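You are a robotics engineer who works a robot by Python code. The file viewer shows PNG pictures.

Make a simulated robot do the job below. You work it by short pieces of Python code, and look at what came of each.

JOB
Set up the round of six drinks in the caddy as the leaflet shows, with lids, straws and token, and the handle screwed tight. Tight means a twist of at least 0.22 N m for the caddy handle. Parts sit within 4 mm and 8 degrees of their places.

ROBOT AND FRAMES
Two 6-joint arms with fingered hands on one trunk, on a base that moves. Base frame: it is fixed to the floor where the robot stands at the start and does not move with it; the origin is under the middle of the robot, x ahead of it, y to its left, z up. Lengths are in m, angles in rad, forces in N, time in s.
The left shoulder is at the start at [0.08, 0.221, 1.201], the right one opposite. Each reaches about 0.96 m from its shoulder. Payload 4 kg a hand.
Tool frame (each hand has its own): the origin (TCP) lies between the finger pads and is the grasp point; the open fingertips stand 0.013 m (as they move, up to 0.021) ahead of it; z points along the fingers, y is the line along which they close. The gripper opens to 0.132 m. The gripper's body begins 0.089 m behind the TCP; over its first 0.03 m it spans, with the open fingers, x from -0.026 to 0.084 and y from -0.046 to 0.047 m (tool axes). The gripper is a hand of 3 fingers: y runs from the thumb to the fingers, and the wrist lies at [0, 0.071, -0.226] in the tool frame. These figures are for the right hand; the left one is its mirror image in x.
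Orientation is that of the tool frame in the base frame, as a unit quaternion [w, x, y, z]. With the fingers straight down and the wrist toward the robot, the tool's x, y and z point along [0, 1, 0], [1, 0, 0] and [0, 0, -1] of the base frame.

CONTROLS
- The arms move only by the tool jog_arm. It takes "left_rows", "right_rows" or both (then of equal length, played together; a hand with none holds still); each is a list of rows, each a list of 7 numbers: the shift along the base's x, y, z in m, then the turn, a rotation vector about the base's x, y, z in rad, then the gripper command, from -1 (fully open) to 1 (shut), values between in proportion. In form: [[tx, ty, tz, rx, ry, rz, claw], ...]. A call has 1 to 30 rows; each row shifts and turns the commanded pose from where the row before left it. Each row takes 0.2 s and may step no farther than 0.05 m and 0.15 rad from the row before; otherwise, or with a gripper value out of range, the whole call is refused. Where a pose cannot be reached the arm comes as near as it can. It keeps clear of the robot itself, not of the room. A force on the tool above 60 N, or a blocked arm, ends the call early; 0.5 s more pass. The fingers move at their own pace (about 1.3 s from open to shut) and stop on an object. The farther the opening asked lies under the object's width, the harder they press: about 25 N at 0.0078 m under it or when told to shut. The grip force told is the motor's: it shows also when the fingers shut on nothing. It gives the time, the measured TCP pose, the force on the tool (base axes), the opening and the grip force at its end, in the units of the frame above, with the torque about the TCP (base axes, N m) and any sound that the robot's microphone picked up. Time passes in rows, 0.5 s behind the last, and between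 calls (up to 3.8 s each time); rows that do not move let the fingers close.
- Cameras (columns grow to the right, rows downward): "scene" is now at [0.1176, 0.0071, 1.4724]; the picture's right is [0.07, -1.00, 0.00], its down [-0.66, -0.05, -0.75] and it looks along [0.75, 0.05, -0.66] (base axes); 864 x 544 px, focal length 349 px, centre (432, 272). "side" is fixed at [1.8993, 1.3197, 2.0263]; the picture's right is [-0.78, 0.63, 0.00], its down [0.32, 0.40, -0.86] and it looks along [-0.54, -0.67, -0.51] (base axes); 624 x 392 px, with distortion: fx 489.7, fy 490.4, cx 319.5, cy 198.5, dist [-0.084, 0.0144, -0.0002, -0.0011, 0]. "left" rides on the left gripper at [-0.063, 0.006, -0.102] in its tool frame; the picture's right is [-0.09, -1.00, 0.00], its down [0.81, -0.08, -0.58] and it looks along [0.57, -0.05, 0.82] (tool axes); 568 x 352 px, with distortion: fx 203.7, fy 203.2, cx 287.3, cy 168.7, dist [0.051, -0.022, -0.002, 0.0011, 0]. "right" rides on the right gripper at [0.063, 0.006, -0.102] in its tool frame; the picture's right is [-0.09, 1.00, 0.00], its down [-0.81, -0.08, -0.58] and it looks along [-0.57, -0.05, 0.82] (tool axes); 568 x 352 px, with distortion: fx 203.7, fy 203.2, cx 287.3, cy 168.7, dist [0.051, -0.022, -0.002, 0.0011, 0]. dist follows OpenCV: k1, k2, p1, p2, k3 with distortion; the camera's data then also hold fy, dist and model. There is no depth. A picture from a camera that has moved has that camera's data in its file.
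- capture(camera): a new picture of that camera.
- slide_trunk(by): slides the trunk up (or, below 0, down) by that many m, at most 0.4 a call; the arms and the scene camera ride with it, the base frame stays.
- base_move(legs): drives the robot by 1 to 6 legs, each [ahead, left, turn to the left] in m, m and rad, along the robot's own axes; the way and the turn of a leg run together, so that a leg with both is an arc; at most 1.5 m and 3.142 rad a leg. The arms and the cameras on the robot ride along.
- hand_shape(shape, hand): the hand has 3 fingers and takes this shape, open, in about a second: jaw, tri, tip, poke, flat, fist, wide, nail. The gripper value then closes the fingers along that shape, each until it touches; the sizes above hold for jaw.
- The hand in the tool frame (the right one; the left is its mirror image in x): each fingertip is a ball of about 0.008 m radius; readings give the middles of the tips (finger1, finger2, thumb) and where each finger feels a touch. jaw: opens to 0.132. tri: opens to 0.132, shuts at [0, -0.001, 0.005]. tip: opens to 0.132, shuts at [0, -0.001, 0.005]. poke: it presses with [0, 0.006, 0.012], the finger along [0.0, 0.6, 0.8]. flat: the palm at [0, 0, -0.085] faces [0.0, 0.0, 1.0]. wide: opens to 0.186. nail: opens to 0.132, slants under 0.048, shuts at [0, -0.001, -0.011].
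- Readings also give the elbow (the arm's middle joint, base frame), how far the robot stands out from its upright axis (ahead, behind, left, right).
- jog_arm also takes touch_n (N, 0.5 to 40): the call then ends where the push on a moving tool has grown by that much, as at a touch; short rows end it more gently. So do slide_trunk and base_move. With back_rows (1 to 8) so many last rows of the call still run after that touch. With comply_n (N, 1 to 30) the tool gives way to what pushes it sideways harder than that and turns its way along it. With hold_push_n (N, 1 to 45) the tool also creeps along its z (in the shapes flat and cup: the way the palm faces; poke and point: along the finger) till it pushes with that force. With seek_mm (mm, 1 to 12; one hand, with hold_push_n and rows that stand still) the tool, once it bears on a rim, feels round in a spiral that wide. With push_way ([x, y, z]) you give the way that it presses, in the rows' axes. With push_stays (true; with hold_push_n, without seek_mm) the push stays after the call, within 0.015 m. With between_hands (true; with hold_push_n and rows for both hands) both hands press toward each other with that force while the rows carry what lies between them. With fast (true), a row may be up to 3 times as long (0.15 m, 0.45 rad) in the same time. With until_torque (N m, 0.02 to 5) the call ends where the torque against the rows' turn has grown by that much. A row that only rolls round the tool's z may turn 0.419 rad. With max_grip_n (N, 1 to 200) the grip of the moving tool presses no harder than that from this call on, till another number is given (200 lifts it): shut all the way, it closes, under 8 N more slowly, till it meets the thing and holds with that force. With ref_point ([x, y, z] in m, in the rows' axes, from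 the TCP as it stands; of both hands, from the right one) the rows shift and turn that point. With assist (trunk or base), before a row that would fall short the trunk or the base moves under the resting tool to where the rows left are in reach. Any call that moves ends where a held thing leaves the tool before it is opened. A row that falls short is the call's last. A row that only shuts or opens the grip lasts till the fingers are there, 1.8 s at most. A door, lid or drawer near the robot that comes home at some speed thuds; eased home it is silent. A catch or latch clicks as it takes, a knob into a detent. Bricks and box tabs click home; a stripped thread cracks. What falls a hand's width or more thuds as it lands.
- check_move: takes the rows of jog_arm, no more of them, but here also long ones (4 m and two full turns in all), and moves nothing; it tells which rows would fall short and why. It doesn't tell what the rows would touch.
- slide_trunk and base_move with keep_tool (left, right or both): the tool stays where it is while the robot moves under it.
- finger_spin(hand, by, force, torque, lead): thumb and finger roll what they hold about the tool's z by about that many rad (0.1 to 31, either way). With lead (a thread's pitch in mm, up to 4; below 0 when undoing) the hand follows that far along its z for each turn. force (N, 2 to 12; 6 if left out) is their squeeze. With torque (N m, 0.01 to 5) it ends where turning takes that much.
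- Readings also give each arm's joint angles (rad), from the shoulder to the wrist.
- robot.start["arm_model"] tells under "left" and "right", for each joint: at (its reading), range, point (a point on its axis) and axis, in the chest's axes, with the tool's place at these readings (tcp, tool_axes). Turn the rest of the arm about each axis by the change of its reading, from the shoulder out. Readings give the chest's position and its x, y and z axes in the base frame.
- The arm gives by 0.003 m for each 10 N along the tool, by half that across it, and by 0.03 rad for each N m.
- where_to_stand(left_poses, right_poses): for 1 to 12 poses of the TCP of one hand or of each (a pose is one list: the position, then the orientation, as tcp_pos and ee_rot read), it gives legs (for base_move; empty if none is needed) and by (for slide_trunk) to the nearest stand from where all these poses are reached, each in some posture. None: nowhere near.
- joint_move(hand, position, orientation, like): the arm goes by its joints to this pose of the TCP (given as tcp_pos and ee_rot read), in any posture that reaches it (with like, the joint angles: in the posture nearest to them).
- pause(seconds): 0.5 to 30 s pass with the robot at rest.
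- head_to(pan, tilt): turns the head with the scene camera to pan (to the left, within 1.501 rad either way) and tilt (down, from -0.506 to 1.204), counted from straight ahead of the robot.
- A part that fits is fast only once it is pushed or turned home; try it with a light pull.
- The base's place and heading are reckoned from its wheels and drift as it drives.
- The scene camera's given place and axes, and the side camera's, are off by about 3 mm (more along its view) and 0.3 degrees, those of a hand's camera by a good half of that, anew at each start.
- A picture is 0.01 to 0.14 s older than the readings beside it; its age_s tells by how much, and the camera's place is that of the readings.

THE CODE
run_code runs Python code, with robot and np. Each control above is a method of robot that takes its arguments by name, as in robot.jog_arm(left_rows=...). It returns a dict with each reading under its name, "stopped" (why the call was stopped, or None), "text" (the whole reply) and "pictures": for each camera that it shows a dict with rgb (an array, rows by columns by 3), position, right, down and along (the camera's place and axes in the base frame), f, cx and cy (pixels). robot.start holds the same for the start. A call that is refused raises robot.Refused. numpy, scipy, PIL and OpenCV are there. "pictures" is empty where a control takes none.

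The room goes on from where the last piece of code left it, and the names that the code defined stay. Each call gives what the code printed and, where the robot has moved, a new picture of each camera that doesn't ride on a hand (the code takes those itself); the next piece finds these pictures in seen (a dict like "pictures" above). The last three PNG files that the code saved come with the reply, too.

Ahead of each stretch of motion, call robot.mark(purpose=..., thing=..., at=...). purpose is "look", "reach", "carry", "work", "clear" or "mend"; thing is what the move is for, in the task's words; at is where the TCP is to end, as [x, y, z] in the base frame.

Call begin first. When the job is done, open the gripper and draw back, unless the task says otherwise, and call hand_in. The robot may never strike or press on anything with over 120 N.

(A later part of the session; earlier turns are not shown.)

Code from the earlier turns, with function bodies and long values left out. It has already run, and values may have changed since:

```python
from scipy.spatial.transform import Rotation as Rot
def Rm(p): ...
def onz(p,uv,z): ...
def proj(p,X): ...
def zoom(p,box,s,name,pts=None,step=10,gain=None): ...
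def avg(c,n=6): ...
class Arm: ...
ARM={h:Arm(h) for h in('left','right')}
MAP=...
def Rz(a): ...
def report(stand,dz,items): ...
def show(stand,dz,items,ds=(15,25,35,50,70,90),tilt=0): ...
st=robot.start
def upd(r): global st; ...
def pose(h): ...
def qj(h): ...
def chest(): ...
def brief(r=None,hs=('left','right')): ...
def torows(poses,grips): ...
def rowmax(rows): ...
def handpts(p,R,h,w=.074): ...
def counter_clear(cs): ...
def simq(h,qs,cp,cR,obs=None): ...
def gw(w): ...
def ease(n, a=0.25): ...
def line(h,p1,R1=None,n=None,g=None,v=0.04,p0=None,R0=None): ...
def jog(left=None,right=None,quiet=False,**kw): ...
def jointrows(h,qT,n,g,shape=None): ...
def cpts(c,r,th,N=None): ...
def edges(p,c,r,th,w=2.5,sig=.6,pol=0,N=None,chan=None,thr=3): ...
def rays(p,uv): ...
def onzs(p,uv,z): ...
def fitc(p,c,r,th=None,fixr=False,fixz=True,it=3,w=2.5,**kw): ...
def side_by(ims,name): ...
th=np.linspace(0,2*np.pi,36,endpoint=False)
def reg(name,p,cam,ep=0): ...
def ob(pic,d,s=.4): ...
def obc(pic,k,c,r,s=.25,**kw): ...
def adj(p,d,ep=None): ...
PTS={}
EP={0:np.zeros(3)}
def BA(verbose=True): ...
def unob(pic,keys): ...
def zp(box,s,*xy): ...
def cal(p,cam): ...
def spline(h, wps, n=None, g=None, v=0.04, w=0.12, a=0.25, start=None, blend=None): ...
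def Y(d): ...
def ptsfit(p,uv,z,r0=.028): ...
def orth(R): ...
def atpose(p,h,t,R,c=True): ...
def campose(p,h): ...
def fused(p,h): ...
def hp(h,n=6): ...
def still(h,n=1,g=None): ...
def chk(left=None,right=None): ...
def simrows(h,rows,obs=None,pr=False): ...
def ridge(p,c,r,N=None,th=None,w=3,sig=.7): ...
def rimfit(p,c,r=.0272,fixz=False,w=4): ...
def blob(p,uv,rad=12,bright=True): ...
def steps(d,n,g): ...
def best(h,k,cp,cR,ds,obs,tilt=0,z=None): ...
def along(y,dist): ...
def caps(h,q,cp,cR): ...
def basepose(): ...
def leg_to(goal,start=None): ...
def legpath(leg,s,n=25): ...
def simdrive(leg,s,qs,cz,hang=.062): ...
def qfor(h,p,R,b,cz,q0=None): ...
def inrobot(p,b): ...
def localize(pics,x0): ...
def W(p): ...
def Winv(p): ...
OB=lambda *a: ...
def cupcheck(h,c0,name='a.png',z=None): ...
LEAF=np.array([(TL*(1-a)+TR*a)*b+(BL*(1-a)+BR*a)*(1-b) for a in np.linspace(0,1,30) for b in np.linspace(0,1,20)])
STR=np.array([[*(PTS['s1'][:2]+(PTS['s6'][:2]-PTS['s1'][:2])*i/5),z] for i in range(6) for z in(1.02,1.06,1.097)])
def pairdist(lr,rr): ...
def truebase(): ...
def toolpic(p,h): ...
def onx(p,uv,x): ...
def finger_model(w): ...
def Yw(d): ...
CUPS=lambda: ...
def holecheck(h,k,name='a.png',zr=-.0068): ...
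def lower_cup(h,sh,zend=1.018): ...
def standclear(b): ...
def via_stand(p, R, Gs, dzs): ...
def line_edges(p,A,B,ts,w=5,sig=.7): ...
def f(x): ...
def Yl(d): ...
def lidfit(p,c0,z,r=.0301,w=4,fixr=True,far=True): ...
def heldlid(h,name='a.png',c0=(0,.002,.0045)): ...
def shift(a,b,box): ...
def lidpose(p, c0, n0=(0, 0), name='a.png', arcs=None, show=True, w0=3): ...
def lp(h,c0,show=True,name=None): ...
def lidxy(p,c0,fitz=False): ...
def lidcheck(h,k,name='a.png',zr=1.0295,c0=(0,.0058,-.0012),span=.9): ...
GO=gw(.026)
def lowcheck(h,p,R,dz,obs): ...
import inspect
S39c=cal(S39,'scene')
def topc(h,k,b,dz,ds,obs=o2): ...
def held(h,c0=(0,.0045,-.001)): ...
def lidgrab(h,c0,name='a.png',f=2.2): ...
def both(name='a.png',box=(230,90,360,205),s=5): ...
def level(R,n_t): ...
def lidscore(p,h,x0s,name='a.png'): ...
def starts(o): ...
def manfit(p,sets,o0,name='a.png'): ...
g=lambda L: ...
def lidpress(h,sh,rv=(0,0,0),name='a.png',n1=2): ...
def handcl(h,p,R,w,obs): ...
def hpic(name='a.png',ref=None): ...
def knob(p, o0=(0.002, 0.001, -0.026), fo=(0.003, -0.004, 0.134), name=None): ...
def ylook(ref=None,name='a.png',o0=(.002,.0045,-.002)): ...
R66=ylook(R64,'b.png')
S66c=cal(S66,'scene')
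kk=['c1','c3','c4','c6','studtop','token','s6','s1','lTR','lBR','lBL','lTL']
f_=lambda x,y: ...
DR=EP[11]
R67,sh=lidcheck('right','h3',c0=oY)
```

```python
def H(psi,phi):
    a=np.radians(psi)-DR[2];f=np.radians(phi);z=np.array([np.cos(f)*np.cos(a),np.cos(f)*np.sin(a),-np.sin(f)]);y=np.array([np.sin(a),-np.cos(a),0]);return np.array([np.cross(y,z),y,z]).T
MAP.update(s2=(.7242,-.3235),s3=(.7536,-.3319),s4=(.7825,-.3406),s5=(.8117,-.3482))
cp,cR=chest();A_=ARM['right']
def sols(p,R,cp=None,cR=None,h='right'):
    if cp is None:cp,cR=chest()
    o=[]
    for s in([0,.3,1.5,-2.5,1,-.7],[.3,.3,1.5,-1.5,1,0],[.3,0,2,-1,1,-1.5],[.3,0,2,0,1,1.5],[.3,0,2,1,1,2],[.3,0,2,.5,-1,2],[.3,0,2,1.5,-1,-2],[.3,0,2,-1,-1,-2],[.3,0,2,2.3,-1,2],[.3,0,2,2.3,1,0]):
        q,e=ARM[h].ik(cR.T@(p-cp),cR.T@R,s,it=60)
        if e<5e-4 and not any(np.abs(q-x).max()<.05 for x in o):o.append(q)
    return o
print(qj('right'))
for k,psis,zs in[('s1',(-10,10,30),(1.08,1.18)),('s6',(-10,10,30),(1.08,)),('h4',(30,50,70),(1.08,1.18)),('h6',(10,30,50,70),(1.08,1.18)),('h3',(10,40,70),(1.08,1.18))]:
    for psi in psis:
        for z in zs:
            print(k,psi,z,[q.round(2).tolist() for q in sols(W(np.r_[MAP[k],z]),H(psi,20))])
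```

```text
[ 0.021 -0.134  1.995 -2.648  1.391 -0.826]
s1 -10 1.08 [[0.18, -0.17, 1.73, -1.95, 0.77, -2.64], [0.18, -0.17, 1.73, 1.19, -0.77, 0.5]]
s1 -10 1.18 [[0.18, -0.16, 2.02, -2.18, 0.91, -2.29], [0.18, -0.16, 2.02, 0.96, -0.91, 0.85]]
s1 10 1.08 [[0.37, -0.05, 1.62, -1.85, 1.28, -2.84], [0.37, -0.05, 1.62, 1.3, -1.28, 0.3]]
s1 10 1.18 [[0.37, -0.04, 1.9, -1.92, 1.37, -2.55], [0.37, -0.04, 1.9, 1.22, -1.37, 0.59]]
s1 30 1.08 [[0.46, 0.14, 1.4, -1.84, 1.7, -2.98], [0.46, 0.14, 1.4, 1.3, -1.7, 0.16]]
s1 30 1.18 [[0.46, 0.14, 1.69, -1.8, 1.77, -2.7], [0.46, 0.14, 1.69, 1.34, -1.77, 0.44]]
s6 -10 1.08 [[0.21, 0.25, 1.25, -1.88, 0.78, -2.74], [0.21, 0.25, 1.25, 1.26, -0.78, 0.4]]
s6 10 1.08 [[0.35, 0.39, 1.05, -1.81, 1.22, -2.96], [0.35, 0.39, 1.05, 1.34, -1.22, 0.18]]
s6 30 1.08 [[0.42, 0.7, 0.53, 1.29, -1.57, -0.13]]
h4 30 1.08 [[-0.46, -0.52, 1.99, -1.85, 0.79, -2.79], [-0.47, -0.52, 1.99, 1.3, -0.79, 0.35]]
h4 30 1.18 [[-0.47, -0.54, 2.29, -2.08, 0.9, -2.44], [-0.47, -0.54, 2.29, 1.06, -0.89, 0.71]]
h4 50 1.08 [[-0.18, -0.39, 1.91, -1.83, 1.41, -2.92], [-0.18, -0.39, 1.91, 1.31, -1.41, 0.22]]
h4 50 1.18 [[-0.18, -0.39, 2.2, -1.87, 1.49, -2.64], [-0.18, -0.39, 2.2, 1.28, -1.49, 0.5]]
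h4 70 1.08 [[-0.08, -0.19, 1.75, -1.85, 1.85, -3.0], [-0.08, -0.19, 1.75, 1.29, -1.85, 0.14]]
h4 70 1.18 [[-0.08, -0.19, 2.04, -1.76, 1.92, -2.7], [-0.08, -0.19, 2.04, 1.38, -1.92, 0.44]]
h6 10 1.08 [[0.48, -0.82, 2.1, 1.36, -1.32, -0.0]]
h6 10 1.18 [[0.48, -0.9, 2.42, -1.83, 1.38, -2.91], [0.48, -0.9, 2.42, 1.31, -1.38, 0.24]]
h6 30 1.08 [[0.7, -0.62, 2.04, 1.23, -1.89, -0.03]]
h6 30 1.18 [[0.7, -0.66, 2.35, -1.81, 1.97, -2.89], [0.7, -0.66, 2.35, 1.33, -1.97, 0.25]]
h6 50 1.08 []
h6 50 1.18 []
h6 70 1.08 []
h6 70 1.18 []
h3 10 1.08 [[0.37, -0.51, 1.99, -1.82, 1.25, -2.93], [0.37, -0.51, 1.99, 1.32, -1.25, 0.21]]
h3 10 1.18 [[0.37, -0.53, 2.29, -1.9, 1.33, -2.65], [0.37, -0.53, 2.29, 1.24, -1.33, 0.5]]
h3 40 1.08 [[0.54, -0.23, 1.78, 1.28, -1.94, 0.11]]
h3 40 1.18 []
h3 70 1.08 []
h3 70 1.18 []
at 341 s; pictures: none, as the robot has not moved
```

```python
def qs(p,R,dz=0,s=[.2,-.2,1.9,-1.9,1.,-2.6]):
    cp,cR=chest();q,e=ARM['right'].ik(cR.T@(p-cp+[0,0,dz]),cR.T@R,s,it=60);return q,e
for phi in(15,20):
  for dz in(0,.06,.12):
    print('phi',phi,'dz',dz)
    for k in('s1','s6','h1','h2','h3','h4','h5','h6'):
        row=[]
        for psi in(-30,-20,-10,0,10,20,30,40):
            o=[qs(W(np.r_[MAP[k],z]),H(psi,phi),dz) for z in(1.075,1.125 if k[0]=='s' else 1.175)]
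            m=min(min(ARM['right'].margin(q).min(),abs(q[4])-.25) if e<5e-4 else -1 for q,e in o);row.append('%4d:%5.2f'%(psi,m))
        print('  ',k,' '.join(row))
```

```text
phi 15 dz 0
   s1  -30:-0.09  -20: 0.18  -10: 0.14    0: 0.07   10: 0.02   20:-1.00   30:-1.00   40:-1.00
   s6  -30:-0.02  -20: 0.13  -10: 0.04    0:-1.00   10:-1.00   20:-1.00   30:-1.00   40:-1.00
   h1  -30:-1.00  -20:-1.00  -10:-1.00    0:-1.00   10: 0.18   20: 0.09   30: 0.04   40:-1.00
   h2  -30:-1.00  -20:-1.00  -10:-1.00    0: 0.09   10: 0.02   20:-1.00   30:-1.00   40:-1.00
   h3  -30:-1.00  -20:-1.00  -10:-1.00    0:-1.00   10:-1.00   20:-1.00   30:-1.00   40:-1.00
   h4  -30:-1.00  -20:-1.00  -10:-1.00    0:-1.00   10:-1.00   20: 0.05   30:-1.00   40:-1.00
   h5  -30:-1.00  -20:-1.00  -10:-1.00    0:-1.00   10:-1.00   20:-1.00   30:-1.00   40:-1.00
   h6  -30:-1.00  -20:-1.00  -10:-1.00    0:-1.00   10:-1.00   20:-1.00   30:-1.00   40:-1.00
phi 15 dz 0.06
   s1  -30:-1.00  -20: 0.26  -10: 0.39    0: 0.27   10: 0.19   20: 0.14   30: 0.08   40: 0.01
   s6  -30: 0.09  -20: 0.30  -10: 0.30    0: 0.19   10: 0.09   20:-1.00   30:-1.00   40:-1.00
   h1  -30:-1.00  -20:-1.00  -10:-1.00    0:-1.00   10: 0.25   20: 0.31   30: 0.23   40: 0.17
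   h2  -30:-1.00  -20:-1.00  -10:-1.00    0: 0.18   10: 0.20   20: 0.17   30: 0.13   40: 0.10
   h3  -30:-1.00  -20:-1.00  -10: 0.11    0: 0.13   10: 0.09   20: 0.07   30: 0.06   40:-1.00
   h4  -30:-1.00  -20:-1.00  -10:-1.00    0:-1.00   10:-1.00   20: 0.15   30: 0.17   40: 0.14
   h5  -30:-1.00  -20:-1.00  -10:-1.00    0:-1.00   10: 0.06   20: 0.04   30: 0.01   40: 0.00
   h6  -30:-1.00  -20:-1.00  -10:-1.00    0:-1.00   10:-1.00   20:-1.00   30:-1.00   40:-1.00
phi 15 dz 0.12
   s1  -30:-1.00  -20: 0.34  -10: 0.43    0: 0.46   10: 0.37   20: 0.31   30: 0.23   40: 0.06
   s6  -30: 0.12  -20: 0.40  -10: 0.52    0: 0.38   10: 0.27   20: 0.17   30: 0.06   40:-1.00
   h1  -30:-1.00  -20:-1.00  -10:-1.00    0:-1.00   10: 0.16   20: 0.18   30: 0.23   40: 0.30
   h2  -30:-1.00  -20:-1.00  -10:-1.00    0: 0.04   10: 0.05   20: 0.09   30: 0.16   40: 0.25
   h3  -30:-1.00  -20:-1.00  -10:-1.00    0:-1.00   10: 0.02   20: 0.09   30: 0.16   40:-1.00
   h4  -30:-1.00  -20:-1.00  -10:-1.00    0:-1.00   10:-1.00   20: 0.00   30: 0.01   40: 0.06
   h5  -30:-1.00  -20:-1.00  -10:-1.00    0:-1.00   10:-1.00   20:-1.00   30:-1.00   40:-1.00
   h6  -30:-1.00  -20:-1.00  -10:-1.00    0:-1.00   10:-1.00   20:-1.00   30:-1.00   40:-1.00
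phi 20 dz 0
   s1  -30: 0.03  -20: 0.24  -10: 0.34    0: 0.23   10: 0.15   20: 0.08   30: 0.00   40:-1.00
   s6  -30: 0.06  -20: 0.28  -10: 0.24    0: 0.13   10: 0.02   20:-1.00   30:-1.00   40:-1.00
   h1  -30:-1.00  -20:-1.00  -10:-1.00    0:-1.00   10: 0.24   20: 0.29   30: 0.19   40: 0.13
   h2  -30:-1.00  -20:-1.00  -10:-1.00    0: 0.20   10: 0.22   20: 0.14   30: 0.08   40: 0.04
   h3  -30:-1.00  -20:-1.00  -10: 0.24    0: 0.12   10: 0.06   20: 0.02   30:-1.00   40:-1.00
   h4  -30:-1.00  -20:-1.00  -10:-1.00    0:-1.00   10:-1.00   20: 0.16   30: 0.20   40: 0.12
   h5  -30:-1.00  -20:-1.00  -10:-1.00    0:-1.00   10: 0.09   20: 0.03   30:-1.00   40:-1.00
   h6  -30:-1.00  -20:-1.00  -10:-1.00    0:-1.00   10:-1.00   20:-1.00   30:-1.00   40:-1.00
phi 20 dz 0.06
   s1  -30:-1.00  -20: 0.35  -10: 0.54    0: 0.42   10: 0.32   20: 0.25   30: 0.18   40: 0.06
   s6  -30: 0.18  -20: 0.37  -10: 0.48    0: 0.34   10: 0.22   20: 0.11   30:-1.00   40:-1.00
   h1  -30:-1.00  -20:-1.00  -10:-1.00    0:-1.00   10: 0.27   20: 0.28   30: 0.33   40: 0.30
   h2  -30:-1.00  -20:-1.00  -10:-1.00    0: 0.15   10: 0.16   20: 0.20   30: 0.25   40: 0.21
   h3  -30:-1.00  -20:-1.00  -10: 0.07    0: 0.09   10: 0.13   20: 0.19   30: 0.15   40:-1.00
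   h4  -30:-1.00  -20:-1.00  -10:-1.00    0:-1.00   10:-1.00   20: 0.11   30: 0.13   40: 0.16
   h5  -30:-1.00  -20:-1.00  -10:-1.00    0:-1.00   10: 0.01   20: 0.02   30: 0.05   40: 0.10
   h6  -30:-1.00  -20:-1.00  -10:-1.00    0:-1.00   10:-1.00   20:-1.00   30:-1.00   40:-1.00
phi 20 dz 0.12
   s1  -30:-1.00  -20: 0.29  -10: 0.40    0: 0.45   10: 0.49   20: 0.38   30: 0.20   40: 0.03
   s6  -30: 0.09  -20: 0.40  -10: 0.63    0: 0.51   10: 0.39   20: 0.28   30: 0.16   40: 0.00
   h1  -30:-1.00  -20:-1.00  -10:-1.00    0:-1.00   10: 0.14   20: 0.16   30: 0.20   40: 0.28
   h2  -30:-1.00  -20:-1.00  -10:-1.00    0: 0.00   10: 0.02   20: 0.07   30: 0.14   40: 0.22
   h3  -30:-1.00  -20:-1.00  -10:-1.00    0:-1.00   10:-1.00   20: 0.06   30: 0.12   40:-1.00
   h4  -30:-1.00  -20:-1.00  -10:-1.00    0:-1.00   10:-1.00   20:-1.00   30:-1.00   40: 0.03
   h5  -30:-1.00  -20:-1.00  -10:-1.00    0:-1.00   10:-1.00   20:-1.00   30:-1.00   40:-1.00
   h6  -30:-1.00  -20:-1.00  -10:-1.00    0:-1.00   10:-1.00   20:-1.00   30:-1.00   40:-1.00
at 341 s; pictures: none, as the robot has not moved
```

```python
def qsb(pm,psi,phi,b,dz,s=[.2,-.2,1.9,-1.9,1.,-2.6]):
    cR=Rz(b[2]);cp=np.r_[b[:2],1.574-dz];R=Rz(DR[2])@H(psi,phi);return ARM['right'].ik(cR.T@(pm-cp),cR.T@R,s,it=60)
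for b_,dz in[((-.01,-.07,0),.08),((-.03,-.07,0),.11),((-.01,-.11,0),.1),((0,-.07,-.1),.1)]:
    print(b_,'dz',dz)
    for k in('s1','s6','h1','h2','h3','h4','h5','h6'):
        row=[]
        for psi in(-20,-10,0,10,20,30,40):
            o=[qsb(np.r_[MAP[k],z],psi,15,b_,dz) for z in(1.072,1.125 if k[0]=='s' else 1.175)]
            m=min(min(ARM['right'].margin(q).min(),abs(q[4])-.25) if e<5e-4 else -1 for q,e in o);row.append('%4d:%5.2f'%(psi,m))
        print('  ',k,' '.join(row))
```

```text
(-0.01, -0.07, 0) dz 0.08
   s1  -20: 0.27  -10: 0.46    0: 0.32   10: 0.22   20: 0.14   30: 0.05   40:-1.00
   s6  -20: 0.24  -10: 0.19    0: 0.06   10:-1.00   20:-1.00   30:-1.00   40:-1.00
   h1  -20:-1.00  -10:-1.00    0: 0.12   10: 0.40   20: 0.39   30: 0.28   40: 0.21
   h2  -20:-1.00  -10: 0.02    0: 0.33   10: 0.36   20: 0.29   30: 0.22   40: 0.17
   h3  -20:-1.00  -10: 0.24    0: 0.26   10: 0.26   20: 0.21   30: 0.16   40: 0.12
   h4  -20:-1.00  -10:-1.00    0:-1.00   10: 0.16   20: 0.26   30: 0.30   40: 0.25
   h5  -20:-1.00  -10:-1.00    0: 0.07   10: 0.13   20: 0.16   30: 0.19   40: 0.16
   h6  -20:-1.00  -10: 0.03    0: 0.05   10: 0.08   20: 0.11   30: 0.10   40: 0.06
(-0.03, -0.07, 0) dz 0.11
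   s1  -20: 0.32  -10: 0.53    0: 0.41   10: 0.30   20: 0.21   30: 0.11   40:-1.00
   s6  -20: 0.26  -10: 0.26    0: 0.12   10:-1.00   20:-1.00   30:-1.00   40:-1.00
   h1  -20:-1.00  -10:-1.00    0: 0.12   10: 0.45   20: 0.48   30: 0.37   40: 0.29
   h2  -20:-1.00  -10: 0.02    0: 0.32   10: 0.34   20: 0.38   30: 0.31   40: 0.25
   h3  -20:-1.00  -10: 0.21    0: 0.24   10: 0.29   20: 0.30   30: 0.25   40: 0.13
   h4  -20:-1.00  -10:-1.00    0:-1.00   10: 0.17   20: 0.24   30: 0.28   40: 0.34
   h5  -20:-1.00  -10:-1.00    0: 0.09   10: 0.10   20: 0.13   30: 0.19   40: 0.26
   h6  -20:-1.00  -10:-1.00    0: 0.00   10: 0.04   20: 0.09   30: 0.17   40: 0.09
(-0.01, -0.11, 0) dz 0.1
   s1  -20: 0.25  -10: 0.45    0: 0.43   10: 0.32   20: 0.23   30: 0.14   40: 0.05
   s6  -20: 0.21  -10: 0.33    0: 0.19   10: 0.06   20:-1.00   30:-1.00   40:-1.00
   h1  -20:-1.00  -10:-1.00    0:-1.00   10: 0.33   20: 0.49   30: 0.38   40: 0.29
   h2  -20:-1.00  -10:-1.00    0: 0.24   10: 0.33   20: 0.37   30: 0.31   40: 0.25
   h3  -20:-1.00  -10: 0.20    0: 0.21   10: 0.25   20: 0.29   30: 0.24   40: 0.20
   h4  -20:-1.00  -10:-1.00    0:-1.00   10:-1.00   20: 0.27   30: 0.29   40: 0.34
   h5  -20:-1.00  -10:-1.00    0:-1.00   10: 0.11   20: 0.13   30: 0.17   40: 0.24
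   h6  -20:-1.00  -10:-1.00    0: 0.01   10: 0.02   20: 0.06   30: 0.13   40: 0.17
(0, -0.07, -0.1) dz 0.1
   s1  -20: 0.30  -10: 0.51    0: 0.39   10: 0.28   20: 0.19   30: 0.10   40:-1.00
   s6  -20: 0.25  -10: 0.25    0: 0.11   10:-1.00   20:-1.00   30:-1.00   40:-1.00
   h1  -20:-1.00  -10:-1.00    0: 0.10   10: 0.43   20: 0.46   30: 0.35   40: 0.27
   h2  -20:-1.00  -10:-1.00    0: 0.32   10: 0.35   20: 0.36   30: 0.28   40: 0.23
   h3  -20:-1.00  -10: 0.22    0: 0.24   10: 0.29   20: 0.27   30: 0.23   40: 0.14
   h4  -20:-1.00  -10:-1.00    0:-1.00   10: 0.14   20: 0.25   30: 0.29   40: 0.31
   h5  -20:-1.00  -10:-1.00    0: 0.04   10: 0.11   20: 0.14   30: 0.19   40: 0.23
   h6  -20:-1.00  -10: 0.02    0: 0.02   10: 0.05   20: 0.10   30: 0.17   40: 0.10
at 341 s; pictures: none, as the robot has not moved
```

```python
SS=np.array([-.012,-.085,0.]);DZ=.09;PHI=15;oS=np.array([0,0,-.0105])
Rm_=Rz(DR[2])@H(-2,PHI);dirv=np.r_[Rm_[:2,2]/np.linalg.norm(Rm_[:2,2]),0]
pm=np.r_[MAP['s1'],1.085]-Rm_@oS-.055*dirv
pv,Rv=via_stand(pm,Rm_,SS,-DZ);print(Winv(pv))
p0,R0=pose('right');obs=OB(LEAF,STR,CUPS())
rv=Rot.from_matrix(Rv@R0.T).as_rotvec();print(np.degrees(np.linalg.norm(rv)))
rr=spline('right',[(p0+[0,0,.07],None),(p0*.5+pv*.5+[0,0,.07],Rot.from_rotvec(rv*.55).as_matrix()@R0),(pv,Rv)],g=GO,v=.045,w=.14,blend=.05,a=.2)
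simrows('right',rr,obs,pr=True);print(chk(None,rr),pairdist(still('left',1),rr))
```

```text
[ 0.7479 -0.2979  1.1723]
83.89971225176795
[ 0.44  -0.234  1.041] [ 0.02 -0.12  2.01 -2.65  1.42 -0.81] 0.003 0.0
[ 0.44  -0.234  1.065] [ 0.02 -0.11  2.07 -2.66  1.48 -0.77] 0.02 0.0
[ 0.45  -0.238  1.098] [ 0.01 -0.09  2.14 -2.67  1.52 -0.79] 0.051 0.0
[ 0.467 -0.243  1.117] [ 0.01 -0.09  2.19 -2.67  1.49 -0.88] 0.067 0.0
[ 0.483 -0.249  1.13 ] [ 0.01 -0.09  2.21 -2.67  1.44 -0.98] 0.08 0.0
[ 0.5   -0.254  1.141] [ 0.01 -0.1   2.22 -2.66  1.38 -1.1 ] 0.094 0.0
[ 0.516 -0.26   1.152] [ 0.02 -0.11  2.22 -2.63  1.31 -1.22] 0.097 0.0
[ 0.534 -0.266  1.161] [ 0.04 -0.12  2.2  -2.59  1.24 -1.37] 0.082 0.0
[ 0.552 -0.272  1.167] [ 0.06 -0.12  2.17 -2.53  1.16 -1.53] 0.069 0.0
[ 0.571 -0.279  1.17 ] [ 0.08 -0.12  2.13 -2.44  1.09 -1.71] 0.06 0.0
[ 0.591 -0.286  1.172] [ 0.11 -0.11  2.06 -2.34  1.03 -1.92] 0.057 0.0
[ 0.611 -0.292  1.172] [ 0.14 -0.09  1.98 -2.21  0.98 -2.14] 0.058 0.0
[ 0.629 -0.299  1.172] [ 0.17 -0.06  1.89 -2.09  0.96 -2.36] 0.061 0.0
[ 0.641 -0.303  1.172] [ 0.19 -0.04  1.83 -2.01  0.96 -2.5 ] 0.061 0.0
[ 0.646 -0.304  1.172] [ 0.19 -0.02  1.8  -1.98  0.96 -2.56] 0.061 0.0
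right 15 rows (np.float64(0.035), np.float64(0.129)) joint margin 0.19 clear 0.003 ikerr 0.0000 arm low 1.133 [ 0.19 -0.02  1.8  -1.98  0.96 -2.56]
True 0.292
at 341 s; pictures: scene, side
```

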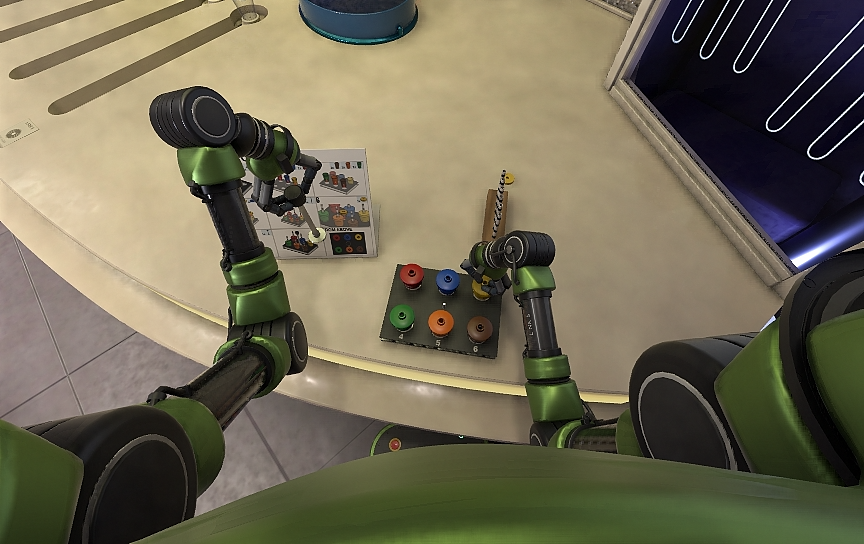

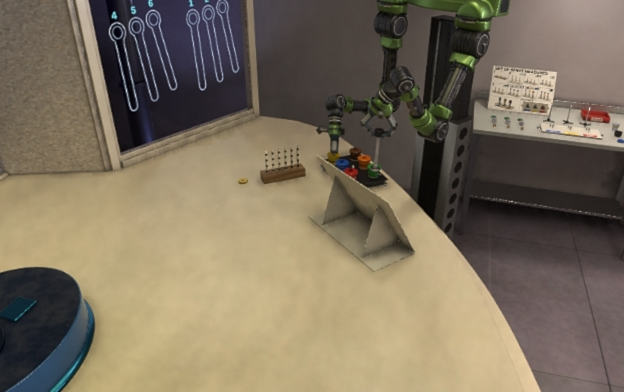

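```python
robot.mark(purpose='clear',thing='yellow lid',at=[float(x) for x in p0+[0,0,.07]])
jog(right=still('right',1,GO),quiet=True)
robot.mark(purpose='reach',thing='straw',at=[float(x) for x in W(np.r_[MAP['s1'],1.075])])
jog(right=rr)
r=upd(robot.base_move(legs=[leg_to(SS,truebase())]));brief(r,['right','left']);print(truebase())
S68=avg('scene');S68c=cal(S68,'scene')
uv=proj(S68c,W(np.array([PTS[k] for k in kk])))
zoom(S68c,(330,120,600,350),4,'a.png',uv,step=20)
R68=hp('right')
SP=np.array([np.r_[MAP['s%d'%i],z] for i in range(1,7) for z in(.99,1.096)])
zoom(R68,(0,0,568,352),2.2,'b.png',proj(R68,W(SP)),step=20,gain=.8)
```

```text
t 346.0 stopped: None | base [0.0073, -0.0153, -0.094] chest z 1.5738
  right [0.6461, -0.304, 1.1716] yaw 82.6 z [ 0.957 -0.126 -0.26 ] F [-0.7, -0.1, 0.2] T [-0.02, 0.03, 0.01] w 0.0258 g 0.0 q [ 0.199 -0.03   1.81  -1.979  0.962 -2.564]
  + left_touch [[-0.0078, 0.0142, -0.0068], [0.0078, 0.0174, -0.0071], [0.0003, -0.0173, -0.0104]]
  + right joints allow a turn about the tool's z of [1.396, -1.047]
t 347.9 stopped: None | base [-0.0928, -0.014, -0.101] chest z 1.5749
  right [0.5476, -0.3116, 1.1702] yaw 82.2 z [ 0.956 -0.131 -0.262] F [0.0, 0.7, -0.1] T [0.01, 0.01, 0.01] w 0.0258 g 0.1 q [ 0.197 -0.024  1.801 -1.981  0.96  -2.562]
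  left [0.4909, 0.1269, 1.2797] yaw -55.6 z [ 0.  0. -1.] F [-0.8, 0.4, -1.1] T [-0.03, -0.01, 0.02] w 0.0266 g 19.3 q [ 0.075  0.464  2.028  0.599 -1.962  2.583]
  + left_touch [[-0.007, 0.0139, -0.007], [0.0082, 0.0176, -0.0064], [-0.0003, -0.017, -0.0109]]
[-0.0155 -0.0806 -0.0037]
at 348 s; pictures: scene, side, a.png, b.png
```

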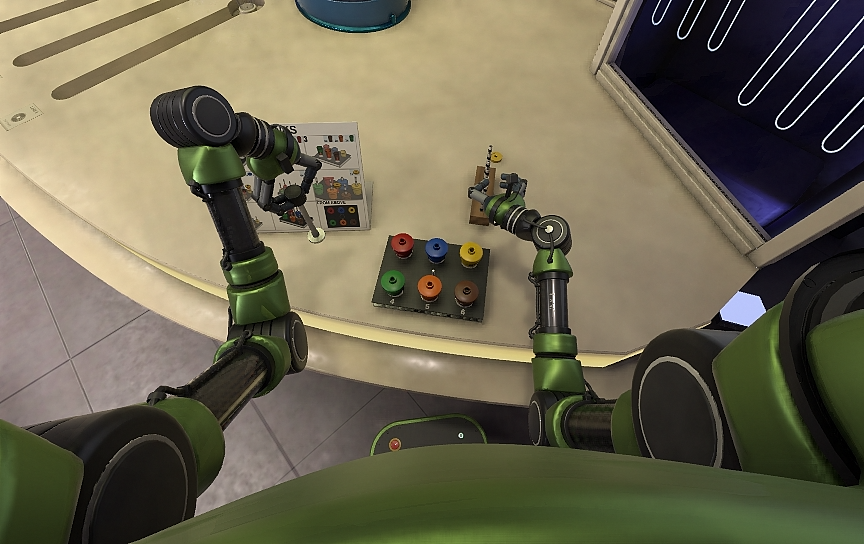

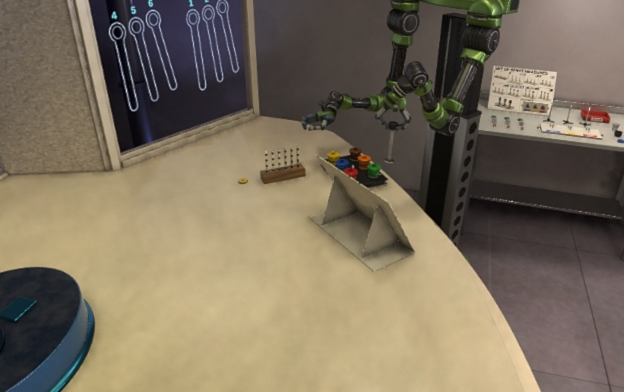

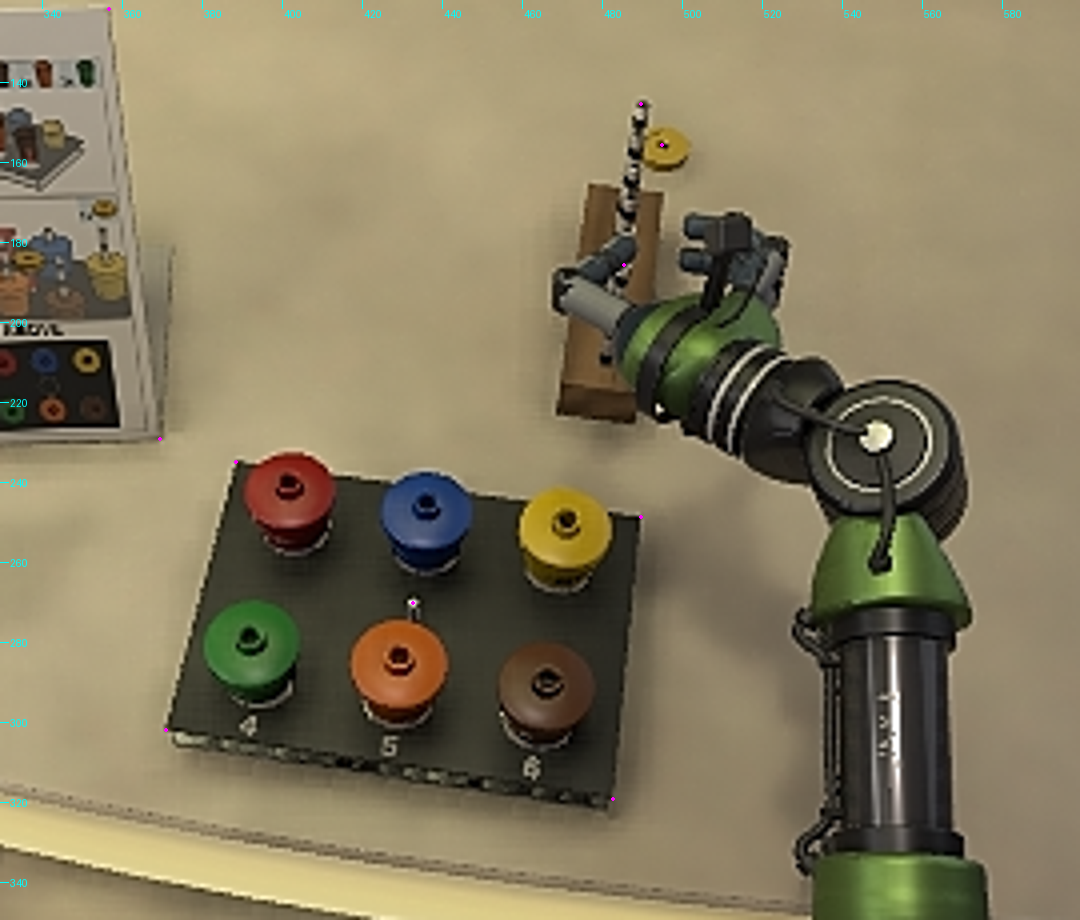

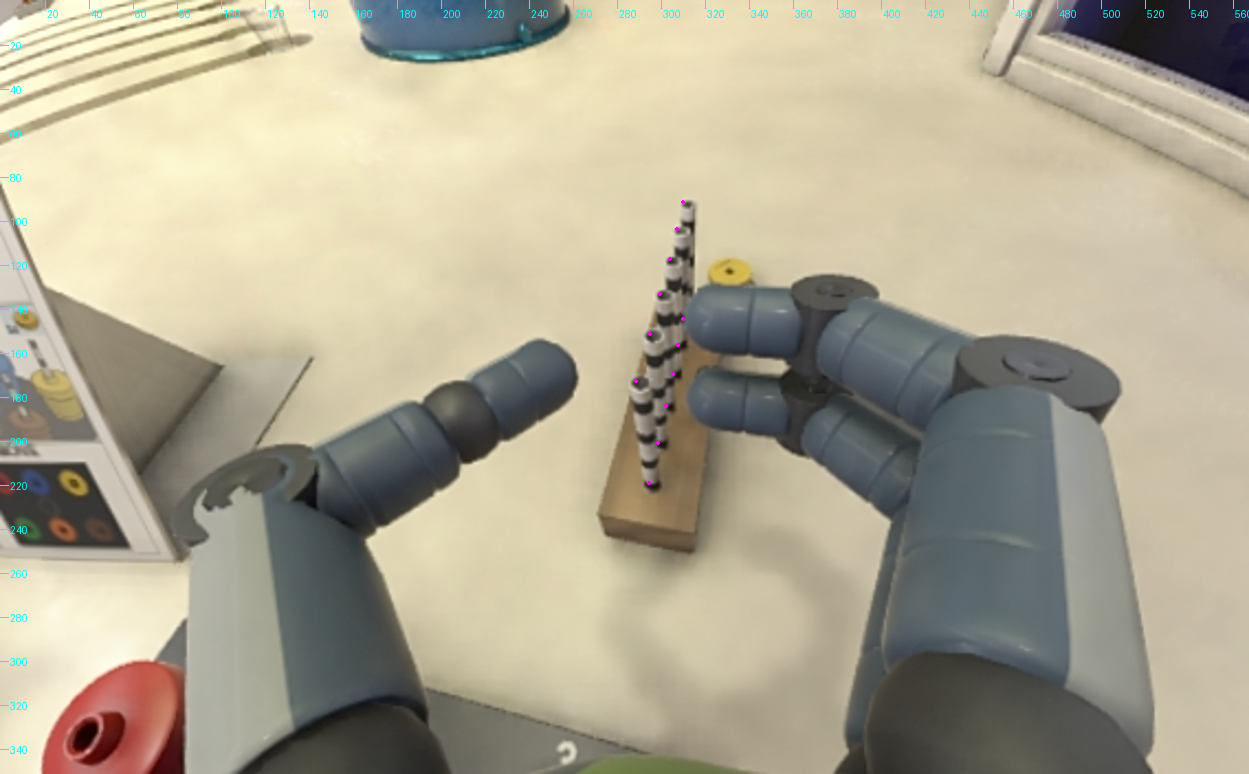

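```python
reg('S68',S68,'scene',12);f_=lambda x,y:(330+x/4-.5,120+y/4-.5)
ob('S68',{'c1':f_(236,461),'c3':f_(641,517),'c4':f_(167,730),'c6':f_(613,799),'studtop':f_(413,603),'token':f_(665,146),'s6':f_(642,104),'lBR':f_(160,439)})
EP[12]=localize(['S68'],EP[11]);DR=EP[12]
r=upd(robot.slide_trunk(by=-.09));brief(r,['right','left'])
R69=hp('right')
zoom(R68,(265,80,335,230),7,'a.png',proj(R68,W(SP)),gain=.8)
zoom(R69,(250,20,350,215),5.5,'b.png',proj(R69,W(SP)),gain=.8)
```

```text
drift [ 0.0752 -0.0583  0.0994] res []
t 349.7 stopped: None | base [-0.0924, -0.014, -0.101] chest z 1.485
  right [0.5462, -0.3096, 1.0833] yaw 82.3 z [ 0.957 -0.131 -0.26 ] F [-0.4, 0.4, 0.8] T [0.0, -0.04, 0.02] w 0.0258 g 0.2 q [ 0.195 -0.028  1.808 -1.983  0.96  -2.56 ]
  left [0.4894, 0.1268, 1.1898] yaw -55.6 z [ 0.002  0.001 -1.   ] F [-1.1, -0.1, -0.7] T [-0.03, 0.0, 0.01] w 0.0266 g 20.4 q [ 0.077  0.464  2.035  0.6   -1.963  2.585]
  + left_touch [[-0.0074, 0.0137, -0.0076], [0.0081, 0.0181, -0.0077], [-0.0002, -0.0175, -0.0109]]
at 350 s; pictures: scene, side, a.png, b.png
```

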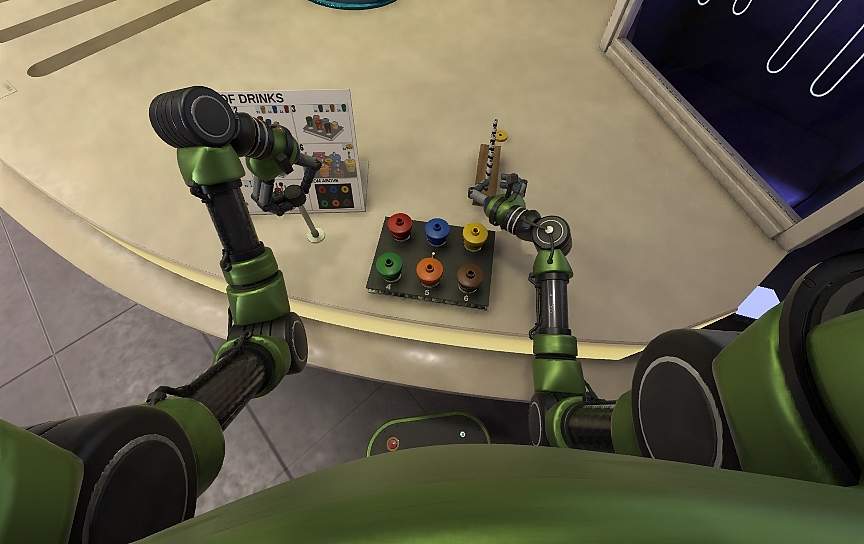

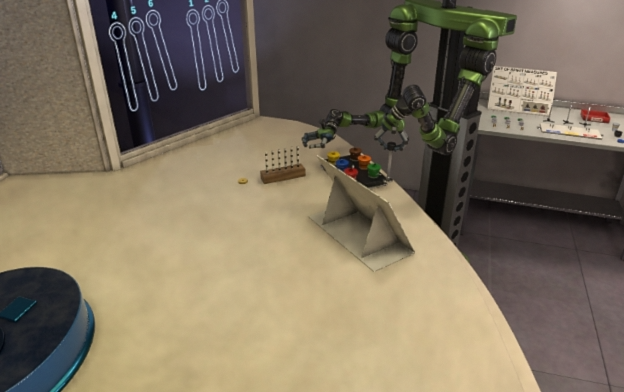

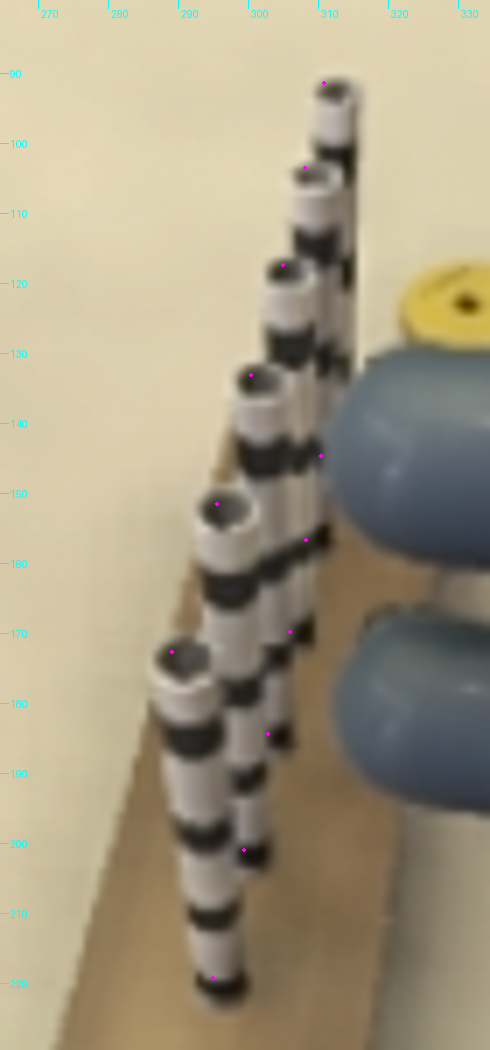

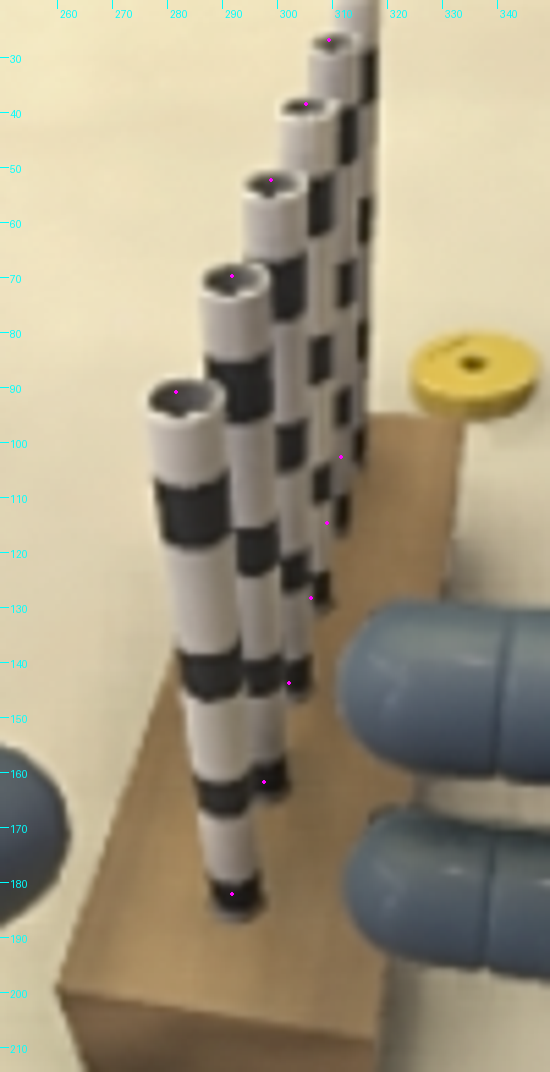

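```python
f1=lambda x,y:(265+x/7-.5,80+y/7-.5);f2=lambda x,y:(250+x/5.5-.5,20+y/5.5-.5)
A1=[(184,658),(225,509),(259,380),(286,271),(311,174),(332,91)];A2=[(184,398),(234,280),(273,184),(305,108),(331,43)]
def tri2(L):
    M_=np.zeros((3,3));b_=np.zeros(3)
    for p,uv in L:
        v=rays(p,np.array([uv],float))[0];v/=np.linalg.norm(v);P_=np.eye(3)-np.outer(v,v);M_+=P_;b_+=P_@p['position']
    return np.linalg.solve(M_,b_)
for i,(a,b_) in enumerate(zip(A1,A2)):
    x=tri2([(R68,f1(*a)),(R69,f2(*b_))]);print(i+1,x,'at1.096',onz(R68,f1(*a),1.0955),onz(R69,f2(*b_),1.0955),'map',W(np.r_[MAP['s%d'%(i+1)],1.096]))
print('base s1',onz(R69,f2(236,900),.99),onz(R68,f1(222,985),.99))
x=tri2([(R68,f1(*A1[0])),(R69,f2(*A2[0]))]);print('width',np.linalg.norm(onz(R69,f2(148,402),x[2])-onz(R69,f2(224,398),x[2])))
print(R69['t'],R69['R'].T@(x-R69['t']),st['right_fingertips'])
```

```text
1 [ 0.5909 -0.3177  1.0957] at1.096 [ 0.591  -0.3181  1.0955] [ 0.5912 -0.3174  1.0955] map [ 0.592  -0.3166  1.096 ]
2 [ 0.6184 -0.3289  1.0958] at1.096 [ 0.6186 -0.3294  1.0955] [ 0.6192 -0.3286  1.0955] map [ 0.6194 -0.3283  1.096 ]
3 [ 0.6463 -0.3401  1.096 ] at1.096 [ 0.6468 -0.3407  1.0955] [ 0.6478 -0.3398  1.0955] map [ 0.6479 -0.3396  1.096 ]
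4 [ 0.6739 -0.3509  1.096 ] at1.096 [ 0.6744 -0.3514  1.0955] [ 0.6754 -0.3509  1.0955] map [ 0.6758 -0.3511  1.096 ]
5 [ 0.7016 -0.3619  1.0962] at1.096 [ 0.7025 -0.3625  1.0955] [ 0.7039 -0.362   1.0955] map [ 0.7041 -0.3616  1.096 ]
base s1 [ 0.5904 -0.317   0.99  ] [ 0.5902 -0.318   0.99  ]
width 0.009375444179673394
[ 0.545  -0.3106  1.0832] [0.0241 0.0009 0.0417] [[0.0117, 0.0209, -0.0108], [-0.0124, 0.0211, -0.011], [-0.0005, -0.0215, -0.0124]]
at 350 s; pictures: none, as the robot has not moved
```

```python
STW={i+1:np.array([.5909,-.3177])+i*np.array([.02785,-.01108]) for i in range(6)}
ZS=1.0755
t,R=R69['t'],R69['R'];pg=np.r_[STW[1],ZS]-R@oS;d=pg-t;print(d)
robot.mark(purpose='reach',thing='straw',at=[float(x) for x in pg])
rr=[[*map(float,d*w_),0,0,0,GO] for w_ in(.3,.4,.3)]+still('right',1,GO)
jog(right=rr,max_grip_n=6)
R70=hp('right');zoom(R70,(230,90,350,300),5,'a.png',proj(R70,np.array([np.r_[STW[1],z] for z in(1.0957,ZS,.99)])),gain=.8)
print(R70['R'].T@(np.r_[STW[1],ZS]-R70['t']))
```

```text
[ 0.056  -0.0085 -0.0104]
t 350.9 stopped: None | base [-0.0924, -0.014, -0.101] chest z 1.485
  right [0.6032, -0.3204, 1.071] yaw 82.3 z [ 0.957 -0.131 -0.26 ] F [-0.6, 0.1, 0.8] T [0.03, 0.0, -0.03] w 0.0258 g 0.0 q [ 0.176  0.119  1.607 -1.955  0.923 -2.613]
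  + left_touch [[-0.0073, 0.014, -0.0072], [0.0081, 0.0174, -0.0064], [-0.0006, -0.0169, -0.0104]]
  + right joints allow a turn about the tool's z of [1.396, -1.047]
[ 0.0008 -0.0012 -0.012 ]
at 351 s; pictures: scene, side, a.png
```

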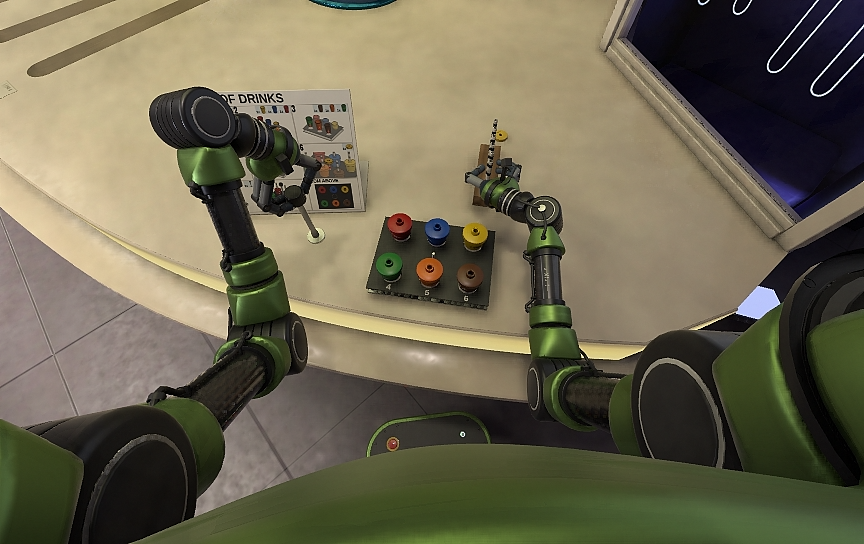

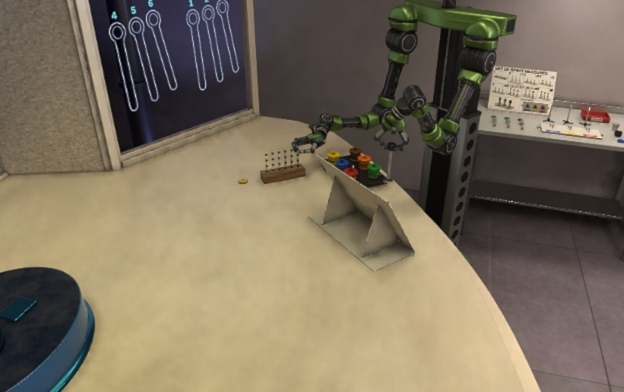

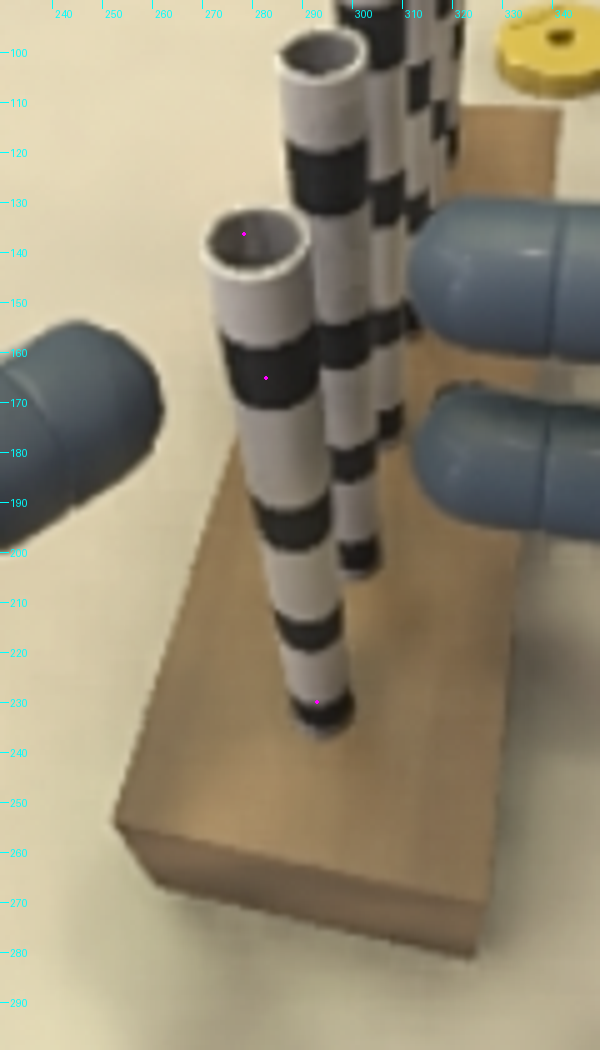

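```python
x=onz(R70,(280.7,137.5),1.0957);print(R70['R'].T@(np.r_[x[:2],ZS]-R70['t']))
d=-.002*np.r_[R70['R'][:2,2],0]
jog(right=[[*map(float,d),0,0,0,GO]]+still('right',2,1.),max_grip_n=6);print(st['right_fingertips'])
R71=hp('right');zoom(R71,(230,90,350,300),5,'a.png',proj(R71,np.array([np.r_[STW[1],z] for z in(1.0957,ZS,.99)])),gain=.8)
```

```text
[ 0.0005 -0.0001 -0.0129]
t 352.4 stopped: None | base [-0.0924, -0.014, -0.101] chest z 1.485
  right [0.6011, -0.3194, 1.0715] yaw 82.3 z [ 0.957 -0.131 -0.26 ] F [-0.4, -0.3, -0.4] T [0.01, -0.02, -0.01] w 0.0061 g 5.8 q [ 0.18   0.117  1.609 -1.953  0.923 -2.615]
  + left_mean force [0.03, -0.41, -0.93]
  + left_touch [[-0.0064, 0.0139, -0.0072], [0.0082, 0.0184, -0.0069], [-0.0001, -0.0169, -0.0113]]
  + right_mean force [0.08, -0.15, 0.43]
  + right_touch [[0.011, 0.0043, -0.012], [-0.0112, 0.0043, -0.0092], [0.0, -0.005, -0.0115]]
  + right joints allow a turn about the tool's z of [1.396, -1.047]
[[0.0125, 0.0116, -0.0109], [-0.0119, 0.0107, -0.0104], [-0.0003, -0.012, -0.0129]]
at 352 s; pictures: scene, side, a.png
```

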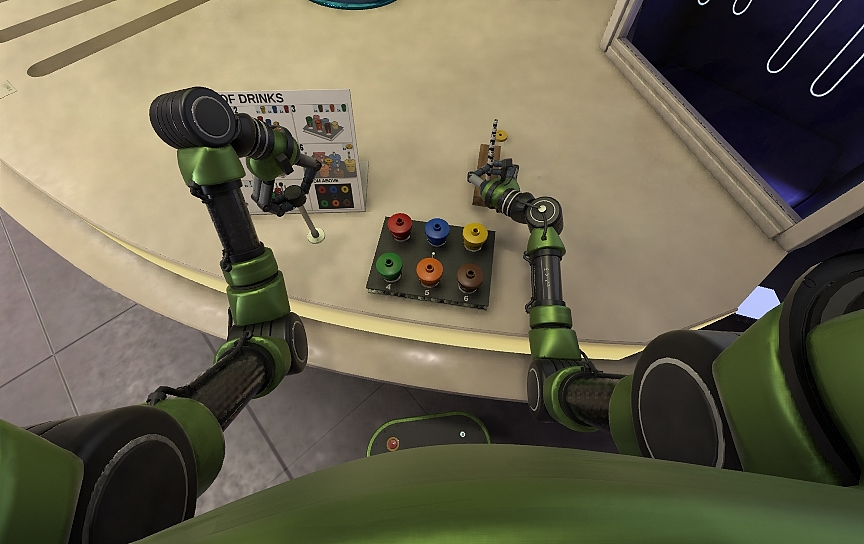

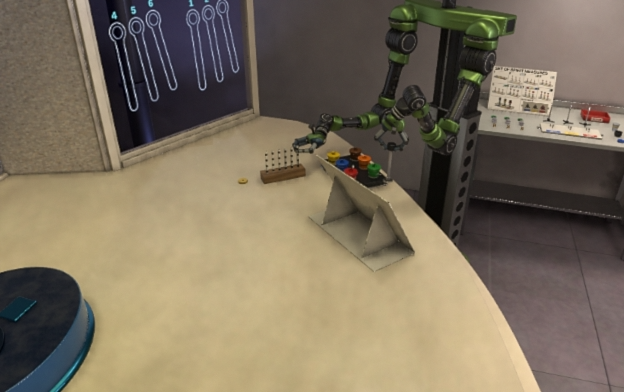

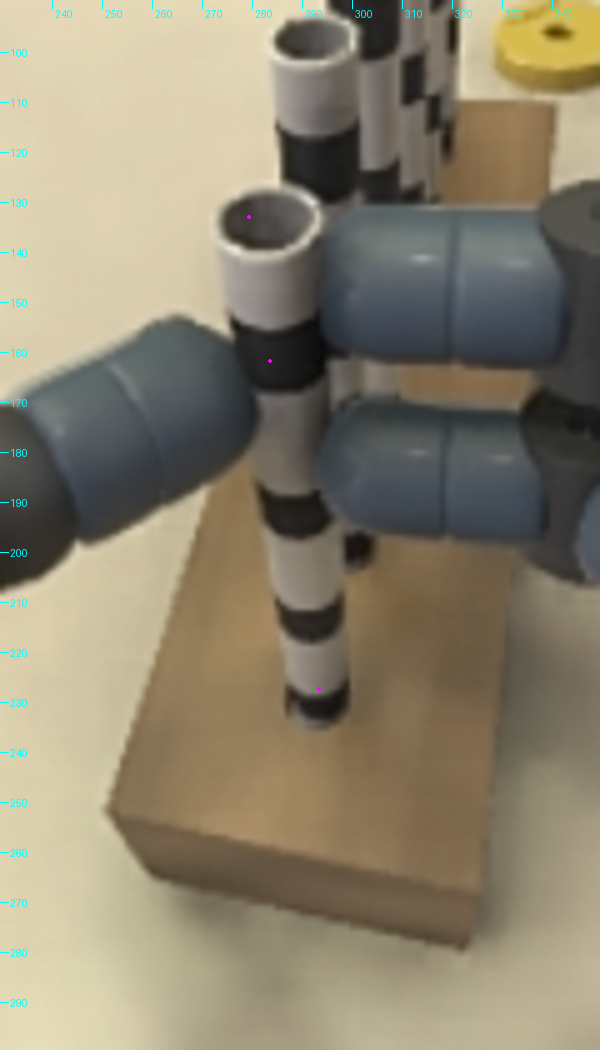

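```python
def stcarry(k,psi,zg,via=None,v=.042):
    p0,R0=pose('right');Rk=H(psi,PHI);pk=np.r_[W(PTS[k])[:2],zg]-Rk@oS
    wp=[(np.r_[p0[:2],pk[2]+.006],None)]+(via or [])+[(pk,Rk)]
    return spline('right',wp,v=v,blend=.04,g=1.),pk
rr,pk=stcarry('h1',12,ZS+.104);simrows('right',rr,OB(LEAF,CUPS()));print(pairdist(still('left',1),rr));assert chk(None,rr)
robot.mark(purpose='carry',thing='straw',at=[float(x) for x in pk-[0,0,.1]])
jog(right=rr)
R72=hp('right');hb=np.r_[W(PTS['h1'])[:2],1.043]
zoom(R72,(230,100,350,310),5,'a.png',proj(R72,np.r_[cpts(hb,.0083,th[::2]),[R72['t']+R72['R']@oS-[0,0,z] for z in(-.0202,0,.1,.11,.12)]]),gain=.8)
S72=avg('scene');S72c=cal(S72,'scene');zoom(S72c,(370,160,450,250),11,'b.png',gain=.8)
```

```text
right 12 rows (np.float64(0.038), np.float64(0.035)) joint margin 0.41 clear 0.054 ikerr 0.0000 arm low 1.049 [-0.34 -0.02  2.07 -2.37  0.89 -2.08]
0.058
t 355.8 stopped: None | base [-0.0924, -0.014, -0.101] chest z 1.4853
  right [0.5154, -0.0648, 1.1748] yaw 96.5 z [ 0.959  0.11  -0.261] F [0.8, 0.0, -0.1] T [0.01, 0.0, -0.01] w 0.0051 g 6.0 q [-0.339 -0.021  2.077 -2.363  0.888 -2.084]
  + left_touch [[-0.0066, 0.0146, -0.0077], [0.008, 0.0177, -0.008], [0.0, -0.0166, -0.0121]]
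  + right_touch [[0.0114, 0.0045, -0.0125], [-0.0129, 0.0039, -0.0071], [0.0002, -0.0045, -0.011]]
  + right joints allow a turn about the tool's z of [0.873, -0.873]
at 356 s; pictures: scene, side, a.png, b.png
```

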